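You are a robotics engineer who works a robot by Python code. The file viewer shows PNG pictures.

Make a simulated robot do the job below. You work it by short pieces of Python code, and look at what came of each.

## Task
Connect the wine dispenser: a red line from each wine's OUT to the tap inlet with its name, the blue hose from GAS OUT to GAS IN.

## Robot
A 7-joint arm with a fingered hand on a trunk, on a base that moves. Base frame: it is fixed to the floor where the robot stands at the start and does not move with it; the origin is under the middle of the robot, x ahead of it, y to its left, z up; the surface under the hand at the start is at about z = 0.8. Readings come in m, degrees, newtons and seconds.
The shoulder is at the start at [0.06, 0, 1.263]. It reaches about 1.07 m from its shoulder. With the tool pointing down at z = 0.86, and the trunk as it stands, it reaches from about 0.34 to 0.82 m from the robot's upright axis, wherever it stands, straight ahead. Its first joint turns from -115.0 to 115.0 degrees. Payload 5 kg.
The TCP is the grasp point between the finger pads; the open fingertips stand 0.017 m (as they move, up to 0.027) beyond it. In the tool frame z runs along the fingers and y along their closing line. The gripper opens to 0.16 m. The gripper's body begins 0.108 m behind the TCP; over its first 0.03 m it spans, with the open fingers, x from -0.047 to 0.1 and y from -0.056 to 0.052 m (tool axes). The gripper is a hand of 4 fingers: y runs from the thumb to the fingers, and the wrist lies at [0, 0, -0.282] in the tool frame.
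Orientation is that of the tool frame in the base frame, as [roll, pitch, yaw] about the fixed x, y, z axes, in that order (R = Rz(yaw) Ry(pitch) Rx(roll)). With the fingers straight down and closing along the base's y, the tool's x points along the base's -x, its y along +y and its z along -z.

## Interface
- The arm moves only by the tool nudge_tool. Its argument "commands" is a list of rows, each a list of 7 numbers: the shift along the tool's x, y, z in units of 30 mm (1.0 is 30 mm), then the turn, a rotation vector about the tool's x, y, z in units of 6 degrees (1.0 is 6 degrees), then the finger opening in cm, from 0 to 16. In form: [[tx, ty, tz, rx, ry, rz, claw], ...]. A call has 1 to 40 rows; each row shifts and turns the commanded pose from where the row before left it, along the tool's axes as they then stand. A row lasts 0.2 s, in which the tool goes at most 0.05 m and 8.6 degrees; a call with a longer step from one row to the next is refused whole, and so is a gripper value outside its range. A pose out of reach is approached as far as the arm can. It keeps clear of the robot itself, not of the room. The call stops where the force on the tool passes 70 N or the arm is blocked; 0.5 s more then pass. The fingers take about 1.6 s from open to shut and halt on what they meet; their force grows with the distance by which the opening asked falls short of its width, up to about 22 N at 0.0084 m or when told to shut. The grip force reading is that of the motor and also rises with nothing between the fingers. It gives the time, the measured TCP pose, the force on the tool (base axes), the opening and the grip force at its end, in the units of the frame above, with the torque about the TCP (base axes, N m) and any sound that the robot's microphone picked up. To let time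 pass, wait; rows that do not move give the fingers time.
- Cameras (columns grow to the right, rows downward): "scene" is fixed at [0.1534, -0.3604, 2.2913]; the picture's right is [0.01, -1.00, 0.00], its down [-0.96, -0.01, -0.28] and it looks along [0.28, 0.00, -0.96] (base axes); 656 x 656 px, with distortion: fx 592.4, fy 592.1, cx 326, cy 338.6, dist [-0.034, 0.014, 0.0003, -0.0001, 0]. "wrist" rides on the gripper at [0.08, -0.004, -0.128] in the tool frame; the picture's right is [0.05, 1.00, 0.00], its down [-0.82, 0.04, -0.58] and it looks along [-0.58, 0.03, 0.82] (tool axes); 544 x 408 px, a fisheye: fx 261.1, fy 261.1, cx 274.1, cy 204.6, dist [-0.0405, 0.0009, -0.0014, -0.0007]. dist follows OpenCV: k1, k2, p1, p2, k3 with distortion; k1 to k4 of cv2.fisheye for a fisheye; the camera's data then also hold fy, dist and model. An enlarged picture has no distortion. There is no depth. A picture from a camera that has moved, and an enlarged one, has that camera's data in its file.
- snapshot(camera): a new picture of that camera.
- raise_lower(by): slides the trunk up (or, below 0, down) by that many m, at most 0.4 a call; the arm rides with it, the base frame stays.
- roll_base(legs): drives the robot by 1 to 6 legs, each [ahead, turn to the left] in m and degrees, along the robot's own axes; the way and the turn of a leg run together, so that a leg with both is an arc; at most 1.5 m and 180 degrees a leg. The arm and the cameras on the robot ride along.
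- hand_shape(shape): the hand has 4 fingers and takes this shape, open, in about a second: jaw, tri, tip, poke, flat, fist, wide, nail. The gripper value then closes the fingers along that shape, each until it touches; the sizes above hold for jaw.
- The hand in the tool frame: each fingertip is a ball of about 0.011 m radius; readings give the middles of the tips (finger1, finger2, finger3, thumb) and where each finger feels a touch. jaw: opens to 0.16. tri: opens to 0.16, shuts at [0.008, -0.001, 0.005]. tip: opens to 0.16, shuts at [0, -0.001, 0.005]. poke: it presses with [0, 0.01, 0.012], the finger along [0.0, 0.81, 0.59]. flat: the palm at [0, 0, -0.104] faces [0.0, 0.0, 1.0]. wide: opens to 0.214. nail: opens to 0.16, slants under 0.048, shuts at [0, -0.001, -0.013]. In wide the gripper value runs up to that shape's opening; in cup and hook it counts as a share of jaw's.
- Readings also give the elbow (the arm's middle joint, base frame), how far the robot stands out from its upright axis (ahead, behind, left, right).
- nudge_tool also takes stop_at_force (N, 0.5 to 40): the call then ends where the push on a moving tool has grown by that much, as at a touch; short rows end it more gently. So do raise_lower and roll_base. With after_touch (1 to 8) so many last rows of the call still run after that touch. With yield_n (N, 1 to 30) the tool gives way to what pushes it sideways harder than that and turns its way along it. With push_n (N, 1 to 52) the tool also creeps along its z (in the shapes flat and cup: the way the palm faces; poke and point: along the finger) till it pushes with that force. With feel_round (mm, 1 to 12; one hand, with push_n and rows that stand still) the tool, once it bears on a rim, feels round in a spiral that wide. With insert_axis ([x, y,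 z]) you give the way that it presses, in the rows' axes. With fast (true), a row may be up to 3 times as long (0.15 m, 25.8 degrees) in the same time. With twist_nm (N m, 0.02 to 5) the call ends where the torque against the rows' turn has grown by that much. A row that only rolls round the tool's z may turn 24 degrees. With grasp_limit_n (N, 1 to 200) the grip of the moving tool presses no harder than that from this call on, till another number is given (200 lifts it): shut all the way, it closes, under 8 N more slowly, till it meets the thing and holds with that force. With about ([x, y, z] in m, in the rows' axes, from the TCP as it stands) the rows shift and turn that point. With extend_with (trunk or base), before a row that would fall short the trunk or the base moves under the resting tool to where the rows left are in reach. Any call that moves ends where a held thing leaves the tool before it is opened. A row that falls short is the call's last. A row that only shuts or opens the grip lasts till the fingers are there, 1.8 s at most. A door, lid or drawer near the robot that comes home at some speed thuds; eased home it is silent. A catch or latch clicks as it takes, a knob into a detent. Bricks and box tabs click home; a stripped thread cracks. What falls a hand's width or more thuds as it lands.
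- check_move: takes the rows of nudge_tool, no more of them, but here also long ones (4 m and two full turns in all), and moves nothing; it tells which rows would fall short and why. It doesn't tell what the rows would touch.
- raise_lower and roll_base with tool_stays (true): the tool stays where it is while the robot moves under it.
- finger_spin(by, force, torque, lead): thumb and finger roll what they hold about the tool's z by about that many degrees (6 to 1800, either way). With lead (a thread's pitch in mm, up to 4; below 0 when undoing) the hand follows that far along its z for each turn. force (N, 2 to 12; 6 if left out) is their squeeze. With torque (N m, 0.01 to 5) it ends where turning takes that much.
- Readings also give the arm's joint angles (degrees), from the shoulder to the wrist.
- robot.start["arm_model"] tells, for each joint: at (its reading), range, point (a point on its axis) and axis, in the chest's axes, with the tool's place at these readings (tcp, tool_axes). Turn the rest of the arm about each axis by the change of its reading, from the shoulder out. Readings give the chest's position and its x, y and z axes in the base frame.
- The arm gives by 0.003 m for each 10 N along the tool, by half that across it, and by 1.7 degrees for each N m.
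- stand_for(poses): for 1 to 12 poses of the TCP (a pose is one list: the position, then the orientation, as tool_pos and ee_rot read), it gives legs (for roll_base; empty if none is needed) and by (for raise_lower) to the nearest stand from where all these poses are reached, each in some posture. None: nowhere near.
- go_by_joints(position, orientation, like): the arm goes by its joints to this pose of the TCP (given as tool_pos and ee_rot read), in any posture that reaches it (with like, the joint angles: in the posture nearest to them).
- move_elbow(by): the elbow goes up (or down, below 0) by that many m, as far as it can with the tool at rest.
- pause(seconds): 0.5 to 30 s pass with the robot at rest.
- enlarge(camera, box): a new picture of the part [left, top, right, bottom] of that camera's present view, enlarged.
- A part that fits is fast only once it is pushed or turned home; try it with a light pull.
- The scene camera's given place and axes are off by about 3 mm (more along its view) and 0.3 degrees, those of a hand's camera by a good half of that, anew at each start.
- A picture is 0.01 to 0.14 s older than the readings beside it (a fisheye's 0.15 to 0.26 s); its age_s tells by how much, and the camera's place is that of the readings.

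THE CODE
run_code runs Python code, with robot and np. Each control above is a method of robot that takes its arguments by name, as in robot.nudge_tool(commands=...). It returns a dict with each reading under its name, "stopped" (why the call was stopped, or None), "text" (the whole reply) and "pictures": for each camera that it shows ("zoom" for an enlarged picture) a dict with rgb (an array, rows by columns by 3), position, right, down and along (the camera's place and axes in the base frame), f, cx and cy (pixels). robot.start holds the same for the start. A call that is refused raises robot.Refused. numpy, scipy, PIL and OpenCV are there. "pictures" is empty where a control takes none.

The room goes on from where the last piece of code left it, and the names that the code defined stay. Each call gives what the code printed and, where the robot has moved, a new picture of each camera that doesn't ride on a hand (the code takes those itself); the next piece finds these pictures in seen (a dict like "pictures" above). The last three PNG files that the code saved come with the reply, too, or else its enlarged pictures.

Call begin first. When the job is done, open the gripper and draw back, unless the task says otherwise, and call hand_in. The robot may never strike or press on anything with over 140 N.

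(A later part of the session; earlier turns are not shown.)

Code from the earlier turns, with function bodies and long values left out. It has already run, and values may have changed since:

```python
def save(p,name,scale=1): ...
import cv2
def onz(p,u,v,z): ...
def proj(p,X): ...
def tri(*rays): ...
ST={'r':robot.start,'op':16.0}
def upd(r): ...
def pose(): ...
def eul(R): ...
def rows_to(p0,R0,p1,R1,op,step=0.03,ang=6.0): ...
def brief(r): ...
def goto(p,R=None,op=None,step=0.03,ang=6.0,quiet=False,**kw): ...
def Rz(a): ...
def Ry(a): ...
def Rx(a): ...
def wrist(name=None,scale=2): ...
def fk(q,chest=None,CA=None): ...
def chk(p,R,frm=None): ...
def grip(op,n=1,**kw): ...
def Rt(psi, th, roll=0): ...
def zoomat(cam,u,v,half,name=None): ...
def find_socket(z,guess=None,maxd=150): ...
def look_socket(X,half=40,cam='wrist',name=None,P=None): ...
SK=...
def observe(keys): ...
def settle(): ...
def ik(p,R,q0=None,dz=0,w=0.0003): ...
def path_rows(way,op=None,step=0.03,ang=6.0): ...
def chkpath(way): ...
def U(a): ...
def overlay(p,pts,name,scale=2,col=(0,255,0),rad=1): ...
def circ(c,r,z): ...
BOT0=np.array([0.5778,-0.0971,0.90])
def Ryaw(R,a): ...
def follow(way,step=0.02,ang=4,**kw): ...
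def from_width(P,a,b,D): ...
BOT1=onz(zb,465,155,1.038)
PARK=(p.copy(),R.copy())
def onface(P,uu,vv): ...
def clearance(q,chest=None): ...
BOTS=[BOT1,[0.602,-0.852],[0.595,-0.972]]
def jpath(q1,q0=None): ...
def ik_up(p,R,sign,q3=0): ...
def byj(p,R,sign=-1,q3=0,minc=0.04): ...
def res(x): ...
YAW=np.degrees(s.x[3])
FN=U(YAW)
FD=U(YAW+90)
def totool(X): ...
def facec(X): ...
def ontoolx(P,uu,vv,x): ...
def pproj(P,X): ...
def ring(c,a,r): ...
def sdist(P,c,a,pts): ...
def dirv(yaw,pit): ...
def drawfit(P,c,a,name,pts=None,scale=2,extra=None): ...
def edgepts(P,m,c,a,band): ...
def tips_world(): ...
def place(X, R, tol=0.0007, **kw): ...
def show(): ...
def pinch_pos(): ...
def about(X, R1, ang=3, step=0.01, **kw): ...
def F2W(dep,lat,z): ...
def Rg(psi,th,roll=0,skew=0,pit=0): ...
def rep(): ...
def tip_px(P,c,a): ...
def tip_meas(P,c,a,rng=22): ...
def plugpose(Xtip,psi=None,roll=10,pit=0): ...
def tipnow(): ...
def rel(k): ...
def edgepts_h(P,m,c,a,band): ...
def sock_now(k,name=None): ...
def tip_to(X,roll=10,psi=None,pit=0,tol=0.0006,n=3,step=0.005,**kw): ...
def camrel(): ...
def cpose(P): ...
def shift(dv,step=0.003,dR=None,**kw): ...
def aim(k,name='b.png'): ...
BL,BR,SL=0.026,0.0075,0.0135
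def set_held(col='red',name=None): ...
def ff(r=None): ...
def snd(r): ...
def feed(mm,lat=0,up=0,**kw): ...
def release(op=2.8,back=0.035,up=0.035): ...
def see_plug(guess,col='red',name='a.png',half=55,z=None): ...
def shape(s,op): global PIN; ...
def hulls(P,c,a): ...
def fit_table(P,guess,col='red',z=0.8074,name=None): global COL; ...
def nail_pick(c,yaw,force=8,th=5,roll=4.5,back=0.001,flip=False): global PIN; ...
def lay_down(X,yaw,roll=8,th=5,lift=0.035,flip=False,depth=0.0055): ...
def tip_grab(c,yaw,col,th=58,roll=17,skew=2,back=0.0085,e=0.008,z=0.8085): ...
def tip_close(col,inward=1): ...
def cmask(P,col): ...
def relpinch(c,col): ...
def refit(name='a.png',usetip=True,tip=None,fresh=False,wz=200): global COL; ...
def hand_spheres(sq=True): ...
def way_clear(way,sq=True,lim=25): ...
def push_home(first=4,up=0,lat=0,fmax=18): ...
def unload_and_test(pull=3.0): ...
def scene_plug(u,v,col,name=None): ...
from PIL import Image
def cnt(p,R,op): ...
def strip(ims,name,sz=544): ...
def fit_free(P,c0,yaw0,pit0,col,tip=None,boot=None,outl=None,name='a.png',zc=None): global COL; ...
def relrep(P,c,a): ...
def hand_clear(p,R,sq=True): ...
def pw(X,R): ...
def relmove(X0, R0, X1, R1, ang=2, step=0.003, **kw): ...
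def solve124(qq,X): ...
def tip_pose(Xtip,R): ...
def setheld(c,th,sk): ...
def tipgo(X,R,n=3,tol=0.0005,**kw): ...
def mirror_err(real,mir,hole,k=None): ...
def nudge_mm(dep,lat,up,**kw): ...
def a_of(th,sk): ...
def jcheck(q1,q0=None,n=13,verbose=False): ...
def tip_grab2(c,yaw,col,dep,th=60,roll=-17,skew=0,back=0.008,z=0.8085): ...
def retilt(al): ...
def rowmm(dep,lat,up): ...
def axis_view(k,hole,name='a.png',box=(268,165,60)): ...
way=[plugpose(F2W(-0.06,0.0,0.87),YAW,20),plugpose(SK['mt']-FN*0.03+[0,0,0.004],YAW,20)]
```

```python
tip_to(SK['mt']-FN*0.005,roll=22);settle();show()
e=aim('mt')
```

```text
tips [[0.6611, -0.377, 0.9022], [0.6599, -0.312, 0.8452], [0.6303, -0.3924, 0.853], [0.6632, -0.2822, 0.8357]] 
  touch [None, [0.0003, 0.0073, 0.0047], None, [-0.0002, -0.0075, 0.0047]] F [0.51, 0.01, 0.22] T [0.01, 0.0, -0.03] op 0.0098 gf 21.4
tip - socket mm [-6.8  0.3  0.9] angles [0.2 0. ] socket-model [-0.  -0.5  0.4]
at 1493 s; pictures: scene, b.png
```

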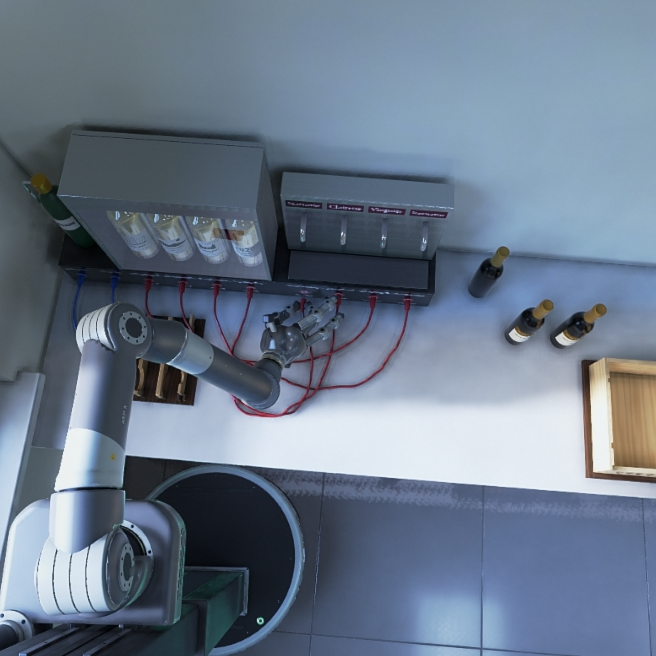

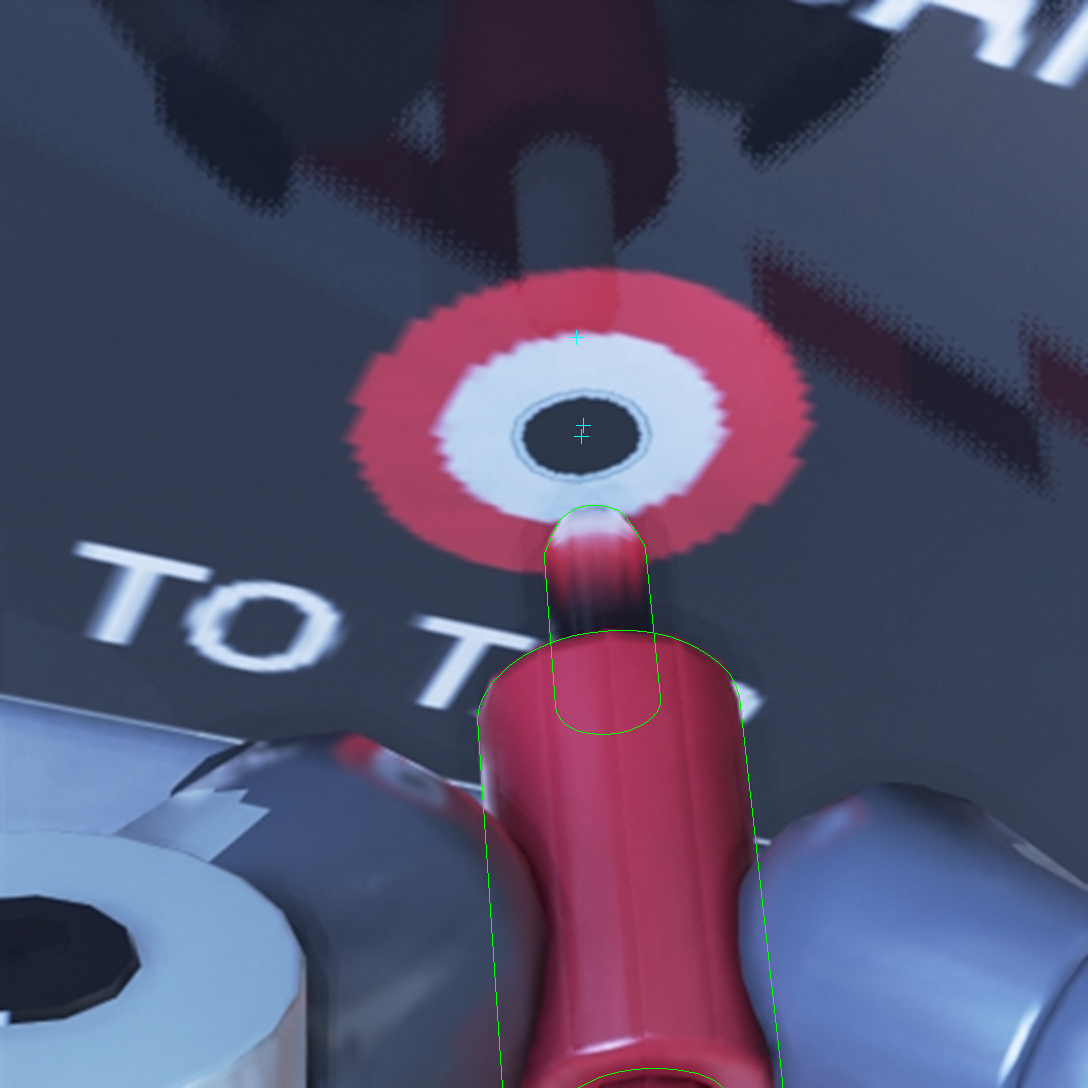

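```python
em=mirror_err((595,550),(571,300),(581,436))
em2=mirror_err((592,505),(573,342),(581,436))
```

```text
tip - hole (depth, lat, up) mm [-9.6  0.4  1.2]
tip - hole (depth, lat, up) mm [-6.2  0.4  1.2]
at 1493 s; pictures: 2097_zoom.png, 2098_zoom.png
```

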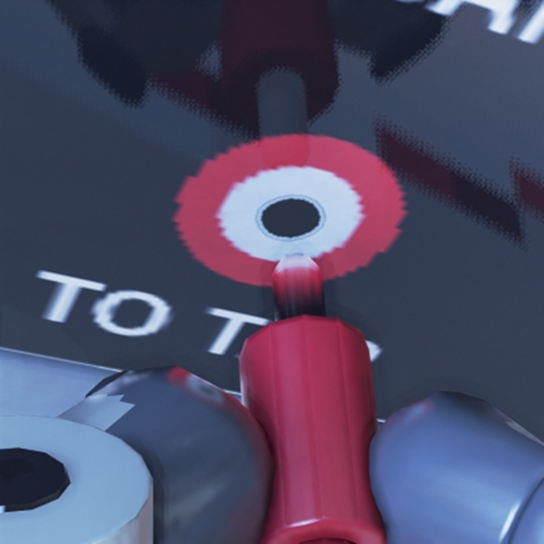

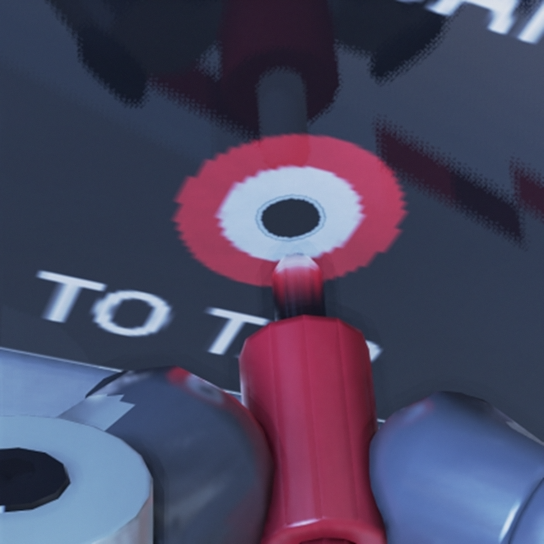

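```python
nudge_mm(2,-0.36,-1.0)
e=aim('mt','b.png')
for mm in (3,3,2):
    r,dd=feed(mm)
    if -ff(r)[0]>5: break
z=zoomat('wrist',268,150,45);save(z,'a.png',2)
print(hand_clear(*pose()))
```

```text
F [-0.  -0.1 -0. ] op 0.0098 gf 22.2 touch [1, 3] [] 
tip - socket mm [-5.4  0.6 -0.4] angles [ 0.1 -0.1] socket-model [-0.1 -1.8 -0.3]
tip [-1.2 -1.9  0.5] F [-0.  -0.1 -0.1] op 0.0098 touch [1, 3] [] 
tip [ 2.  -2.   0.3] F [0.2 0.2 0. ] op 0.0098 touch [1, 3] [] 
tip [ 3.  -1.9  0.3] F [-1.   0.3  0. ] op 0.0098 touch [1, 3] [] 
{'rack': (190, 24), 'counter': (21, 17), 'plinth': (16, 0), 'cab': (34, 18), 'wall': (525, 24), 'sill': (493, 24), 'bottle': (343, 7)}
at 1497 s; pictures: scene, b.png, a.png
```

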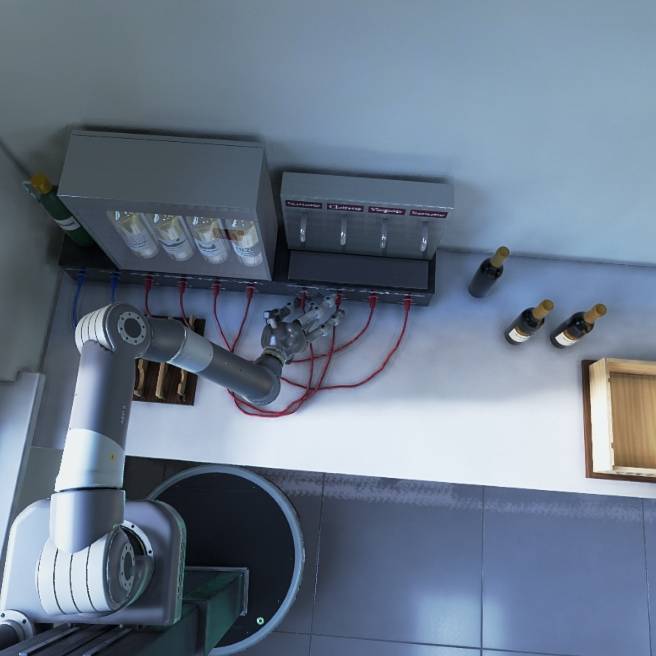

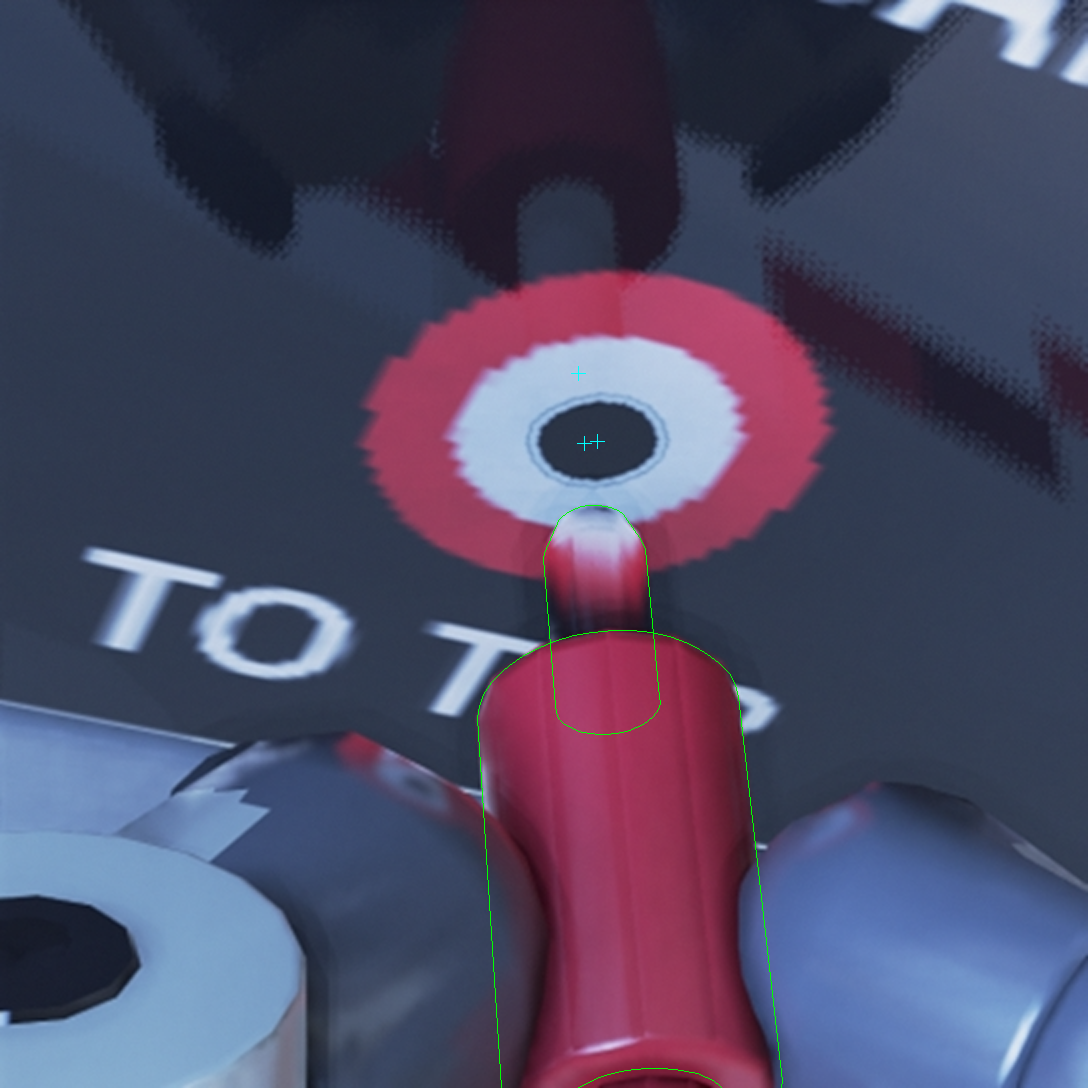

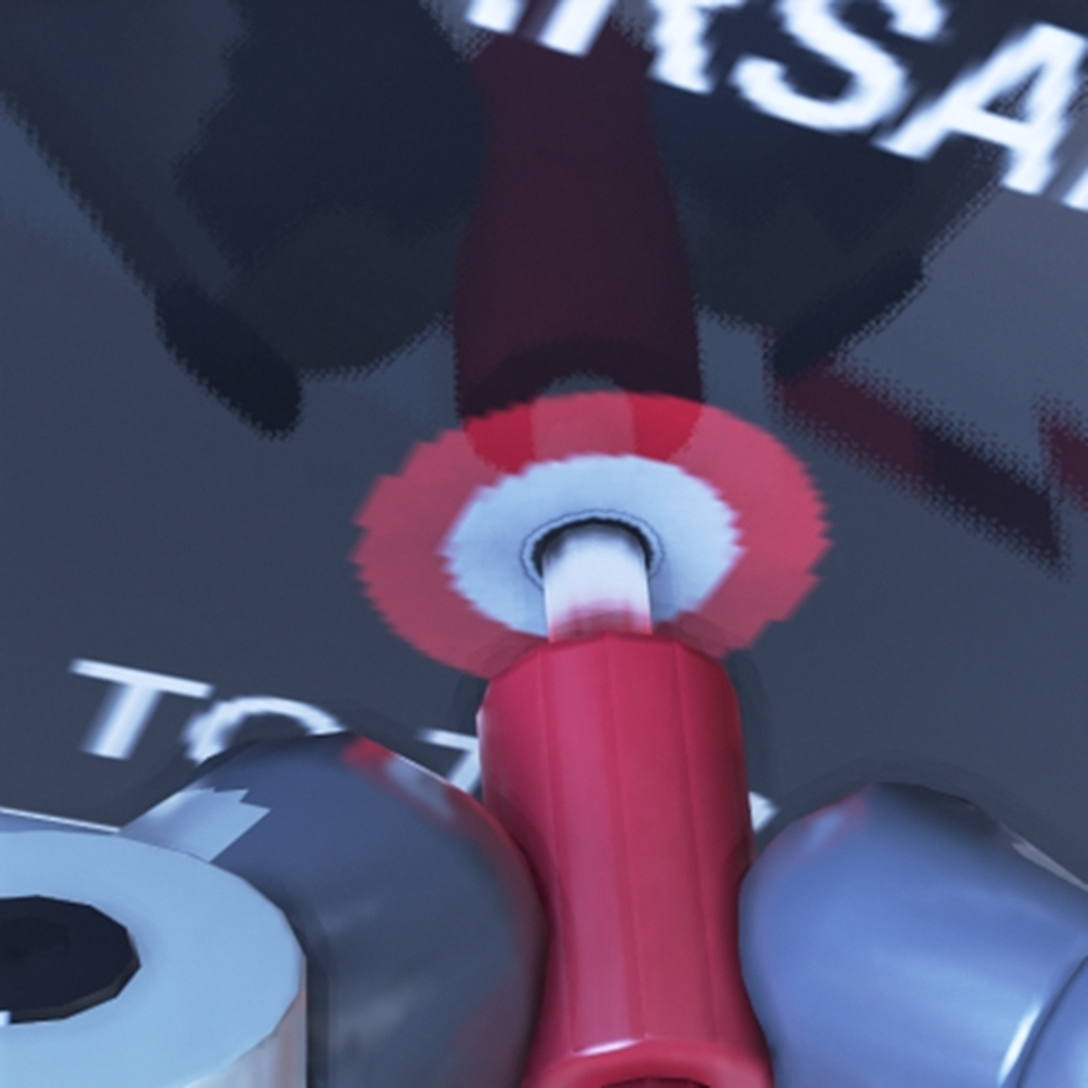

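```python
print(SL,BL)
r,dd=feed(2);r,dd=feed(2)
p,R=pose()
for ex in (0,0.005,0.01,0.013,0.015): print(ex,hand_clear(p+FN*ex,R)['plinth'])
z=zoomat('wrist',268,150,45);save(z,'a.png',2);wrist('b.png')
```

```text
0.0135 0.026
tip [ 4.  -2.  -0.7] F [-2.4  0.1 -0.2] op 0.0098 touch [1, 3] [] 
tip [ 4.8  0.1 -0.4] F [-4.1  0.2  0.2] op 0.0098 touch [1, 3] [] 
0 (13, 0)
0.005 (8, 0)
0.01 (3, 17)
0.013 (0, 17)
0.015 (-2, 17)
at 1499 s; pictures: scene, a.png, b.png
```

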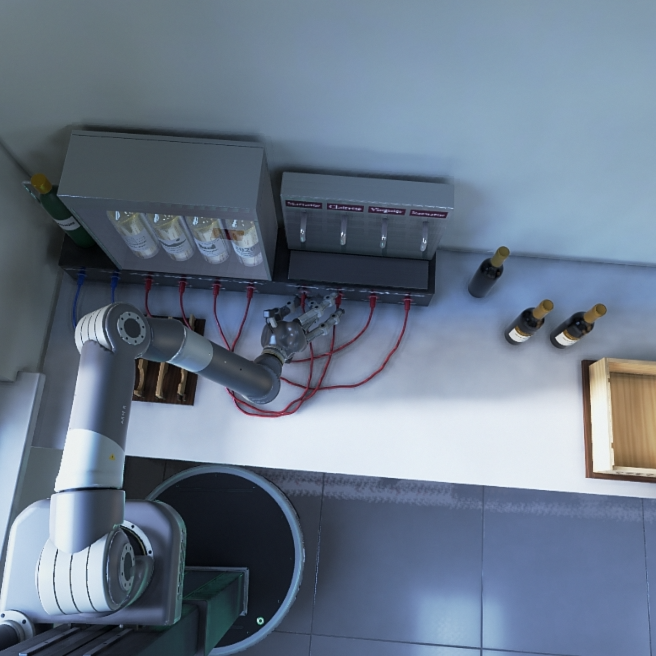

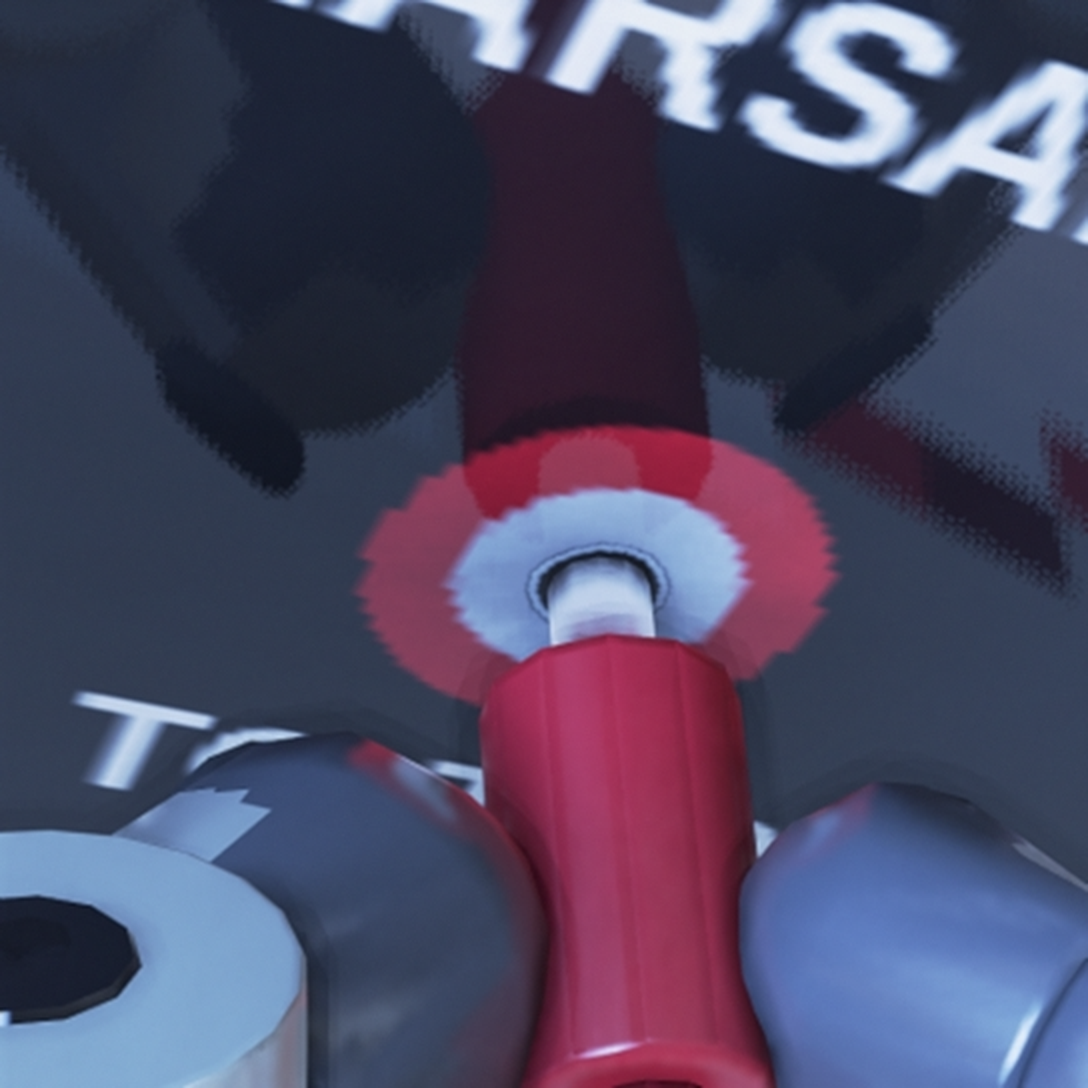

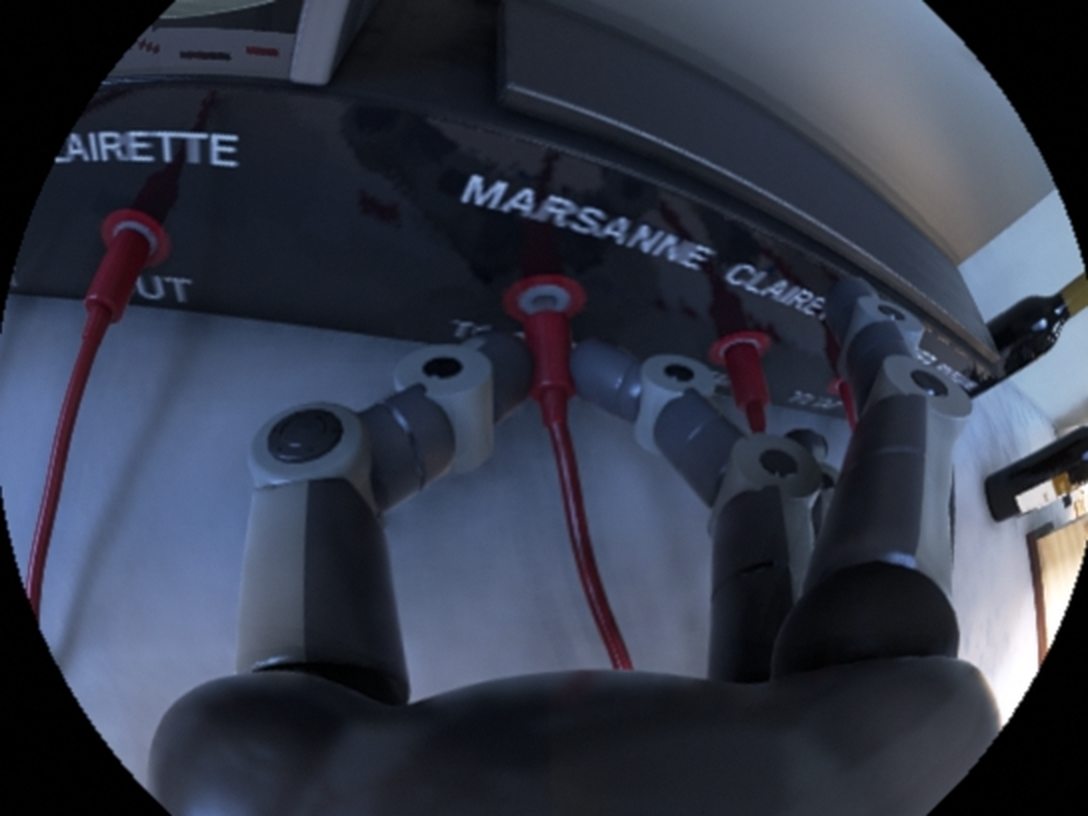

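```python
snap=push_home(first=2,fmax=22);print(snap)
```

```text
tip [ 8.3 -0.6  0.4] F [-4.  -0.6  0. ] op 0.0098 touch [1, 3] [] 
tip [ 8.  -1.9  0.1] F [-6.8 -0.6  0.4] op 0.0099 touch [1, 3] [] 
tip [ 9.2 -1.1 -1. ] F [-7.8  0.  -0.1] op 0.0099 touch [1, 3] [] 
tip [ 9.3 -1.1 -1.2] F [-10.5   0.3   0.7] op 0.01 touch [1, 3] [] 
tip [10.2 -0.2 -0.8] F [-11.1   0.3   1.3] op 0.01 touch [1, 3] [] 
tip [14.3 -1.4 -1.3] F [-9.4  0.1  1.1] op 0.0101 touch [1, 3] ['heard: snap'] 
tip [14.4 -1.4 -1.3] F [-11.3  -0.1   1.2] op 0.0101 touch [1, 3] [] 
True
at 1505 s; pictures: scene, a.png
```

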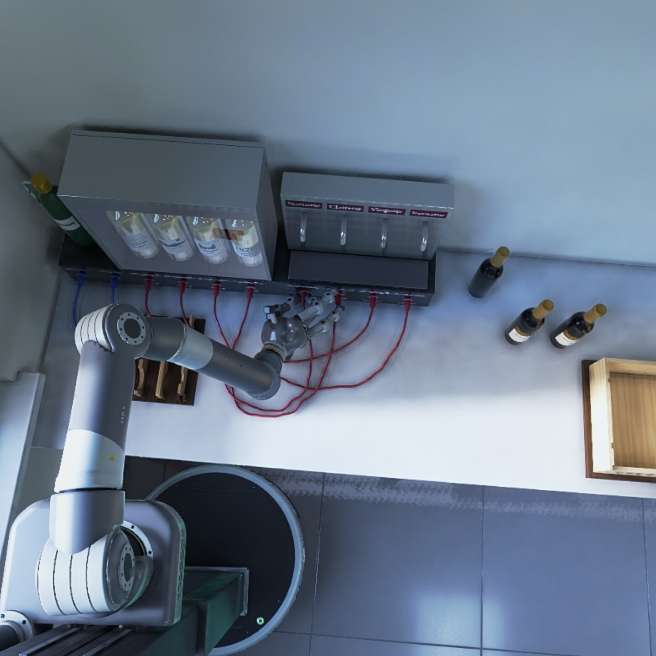

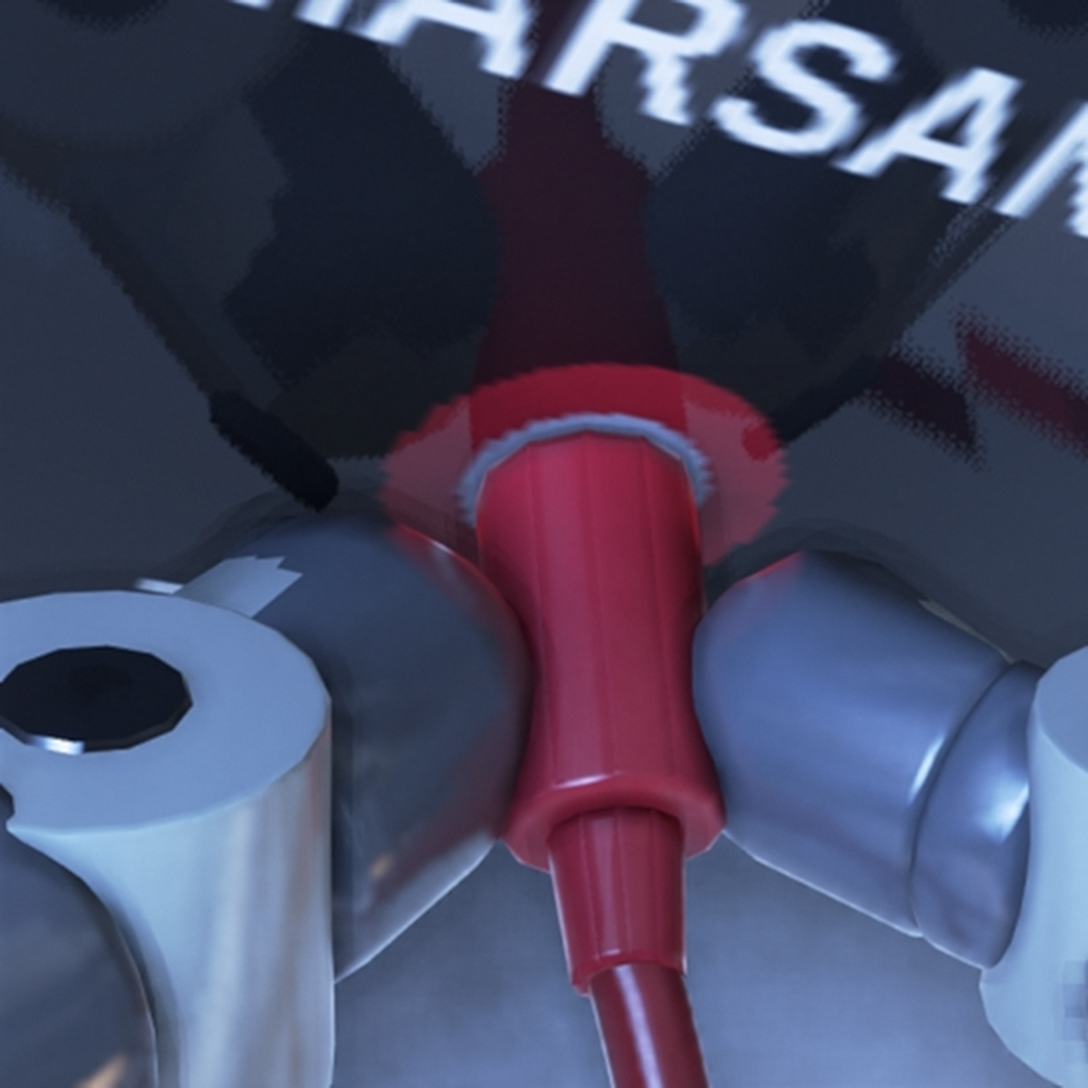

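```python
unload_and_test()
grip(1.7);grip(2.2)
r=shift(-FN*0.006+np.array([0,0,0.022]),step=0.006);print(brief(r))
r=shift(-FN*0.025+np.array([0,0,0.04]),step=0.01);print(brief(r))
wrist('b.png')
```

```text
tip [14.2 -1.3 -1.1] F [-6.9 -0.   0.6] op 0.01 touch [1, 3] [] 
tip [15.  -1.5  0.1] F [-0.9 -0.9  0.4] op 0.01 touch [1, 3] [] 
tip [14.2 -0.4  0.6] F [ 2.7 -0.5  1.3] op 0.0099 touch [1, 3] [] 
tip [14.4 -1.  -0. ] F [1.3 0.4 1.2] op 0.0099 touch [1, 3] [] 
t=1510.7 pos=[0.6778, -0.2985, 0.8415] rot=[138.1, -55.7, 26.6] F=[-0.4, 0.5, -0.1] op=0.0186 gf=0.0 stop=None [[0.0296, 0.1117, -0.0066], [-0.0001, 0.0189, 0.0056], [-0.03, 0.1123, -0.0055], [-0.0002, -0.0206, 0.0045]]
t=1511.4 pos=[0.6779, -0.2985, 0.8416] rot=[138.1, -55.7, 26.6] F=[-0.9, 0.0, 0.5] op=0.0211 gf=0.1 stop=None [[0.03, 0.1236, -0.014], [0.0005, 0.0208, 0.0059], [-0.0299, 0.1241, -0.0136], [-0.0001, -0.0229, 0.0034]]
t=1512.6 pos=[0.6702, -0.2974, 0.865] rot=[138.1, -55.7, 26.6] F=[0.2, 0.5, -0.3] op=0.0216 gf=0.0 stop=None
t=1514.0 pos=[0.6455, -0.2959, 0.9063] rot=[138.1, -55.6, 26.6] F=[0.2, 1.4, 0.2] op=0.0216 gf=0.1 stop=None
at 1514 s; pictures: scene, a.png, b.png
```

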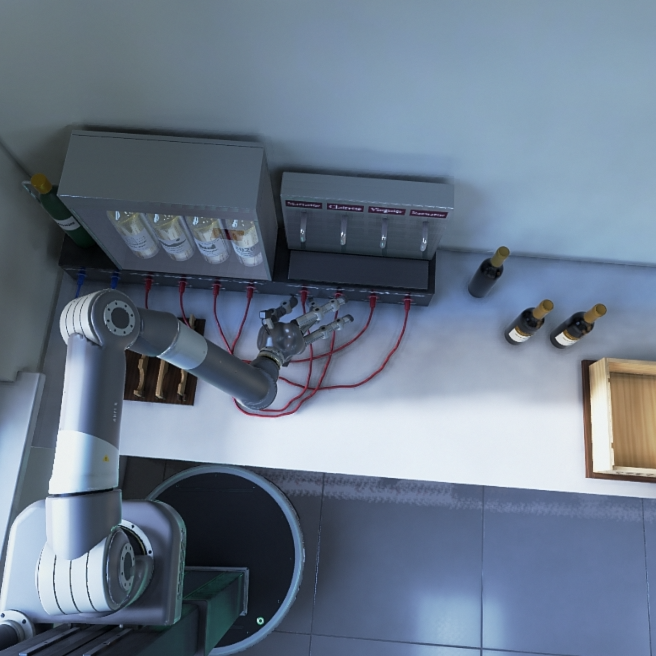

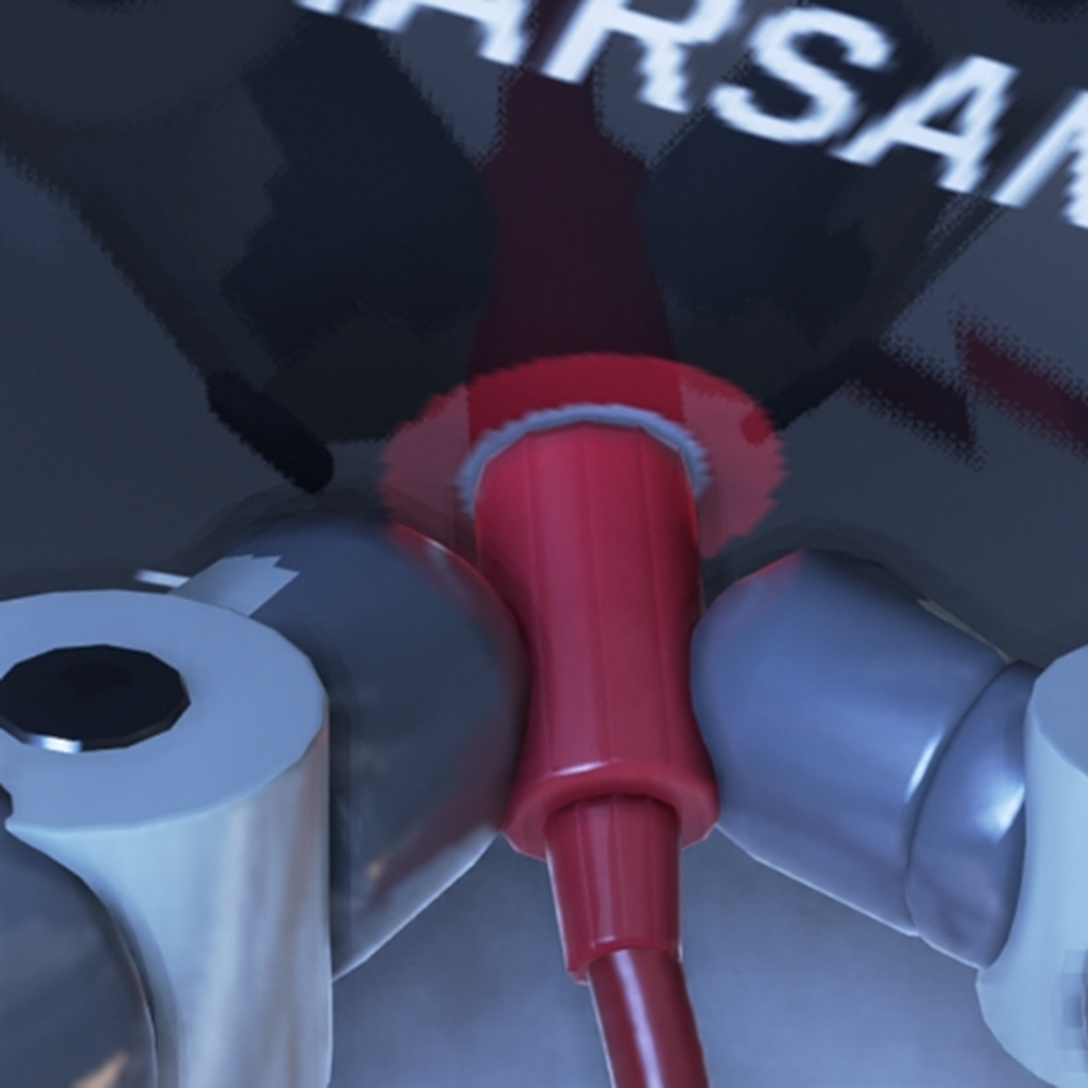

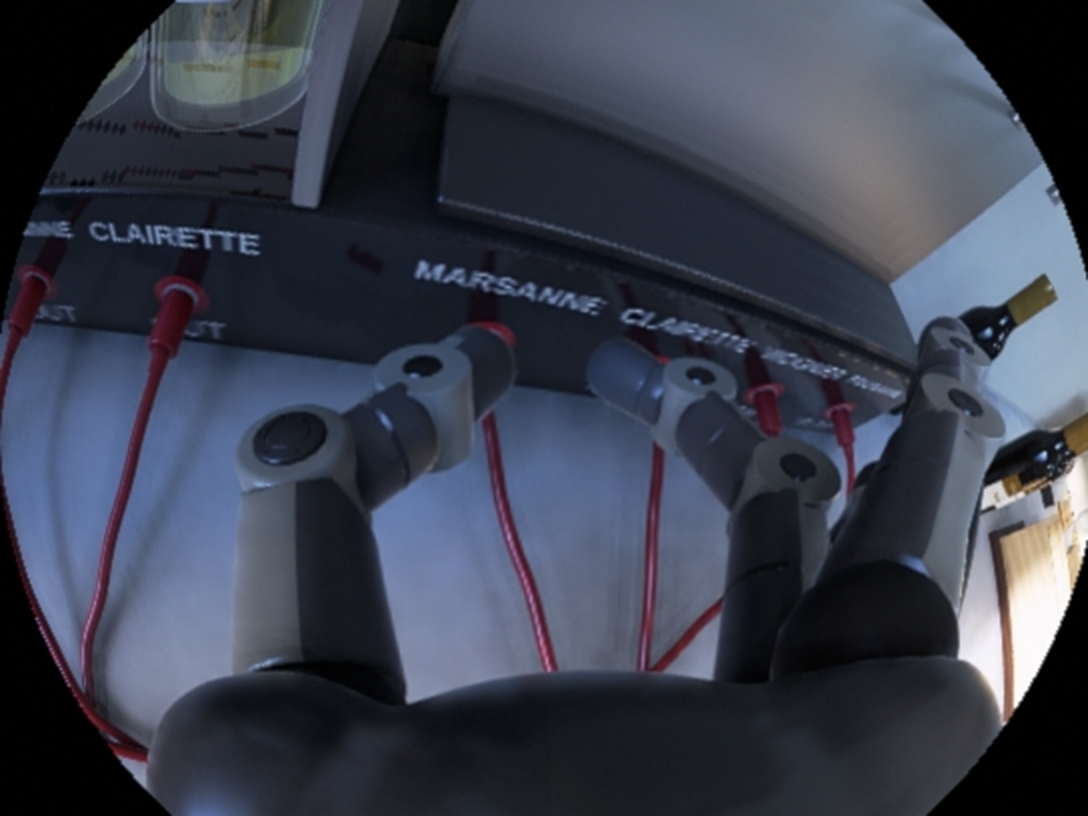

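```python
print(BOT0,BOT1,PARK,BOTS)
way=[pw(F2W(-0.12,0.0,0.98),Rg(YAW,55,15,0)),pw(F2W(-0.20,0.12,1.0),Rt(5,25,0))]
print(way_clear(way));print(chkpath(way))
r=follow(way,step=0.02,ang=4);settle()
wrist('b.png')
```

```text
[ 0.5778 -0.0971  0.9   ] [ 0.7342 -0.7636  1.038 ] (array([ 0.7356, -0.7706,  0.9004]), array([[ 0.2801, -0.7334,  0.6194],
       [-0.2993, -0.6798, -0.6696],
       [ 0.9121,  0.0021, -0.4099]])) [array([ 0.7342, -0.7636,  1.038 ]), [0.602, -0.852], [0.595, -0.972]]
{}
5 rows: every row is in reach
t=1517.4 pos=[0.5058, -0.1724, 1.0026] rot=[-179.9, -25.4, 5.0] F=[0.1, -0.8, -0.1] op=0.0216 gf=0.1 stop=None [-16.3, 50.0, -49.3, 133.2, -52.5, -55.2, 157.6]
at 1518 s; pictures: scene, b.png
```

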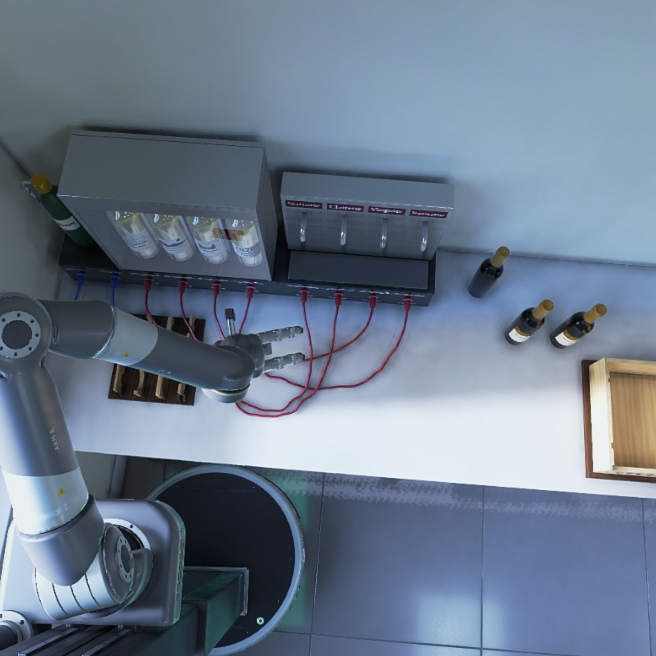

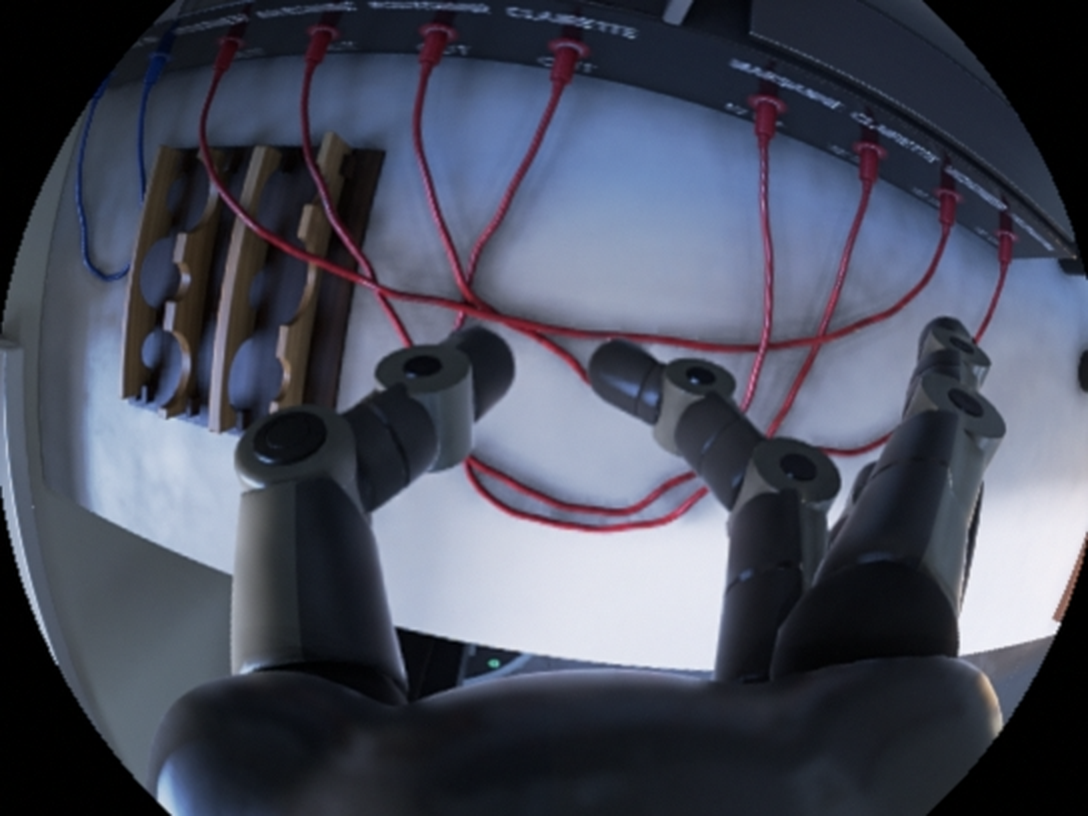

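```python
print(ST['r']['elbow'],facec(np.array(ST['r']['elbow']))); print(clearance(np.array(ST['r']['joint angles'])))
def topview(P,name,d0=0.02,d1=-0.30,l0=0.36,l1=0.04,z=0.8025,n=960,marks=(),fisheye=False):
    dd=np.linspace(d0,d1,n);ll=np.linspace(l0,l1,n);D,L=np.meshgrid(dd,ll,indexing='ij')
    X=SK['mt'][None]+D.reshape(-1,1)*FN+L.reshape(-1,1)*FD;X[:,2]=z
    uv=proj(P,X).astype(np.float32).reshape(n,n,2)
    im=cv2.remap(P['rgb'],uv[...,0],uv[...,1],cv2.INTER_CUBIC)
    def px(d,l): return int(round((l-l0)/(l1-l0)*(n-1))),int(round((d-d0)/(d1-d0)*(n-1)))
    s=(n-1)/abs(l1-l0)
    for d in np.arange(0,d1,-0.05): cv2.line(im,(0,px(d,0)[1]),(n,px(d,0)[1]),(120,120,120),1);cv2.putText(im,'%.2f'%d,(2,px(d,0)[1]-3),0,0.5,(255,255,0),1)
    for l in np.arange(np.ceil(l1/0.05)*0.05,l0,0.05): cv2.line(im,(px(0,l)[0],0),(px(0,l)[0],n),(120,120,120),1);cv2.putText(im,'%.2f'%l,(px(0,l)[0]+2,n-6),0,0.5,(255,255,0),1)
    for d,l,r,col in marks: cv2.circle(im,px(d,l),int(r*s),col,1,cv2.LINE_AA)
    Image.fromarray(im).save(name);return im
B0=facec(BOT0);print(B0)
MK=[(B0[0],B0[1],0.028,(0,255,0)),(B0[0],B0[1],0.05,(255,160,0)),(B0[0],B0[1],0.001,(0,255,0))]
W=wrist();uu,vv=proj(W,F2W(-0.135,0.196,0.8))[0]
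P=zoomat('wrist',uu,vv,100)
topview(P,'a.png',marks=MK);save(P,'b.png',2)
```

```text
[0.369, 0.0604, 1.5684] [-0.3541  0.34    1.5684]
{'wall': np.float64(0.21675462996727707), 'disp': np.float64(0.14988632226456053), 'bottle': np.float64(0.4670008045344789), 'counter': np.float64(0.18283704681982352)}
[-0.1353  0.1967  0.9   ]
at 1518 s; pictures: a.png, b.png
```

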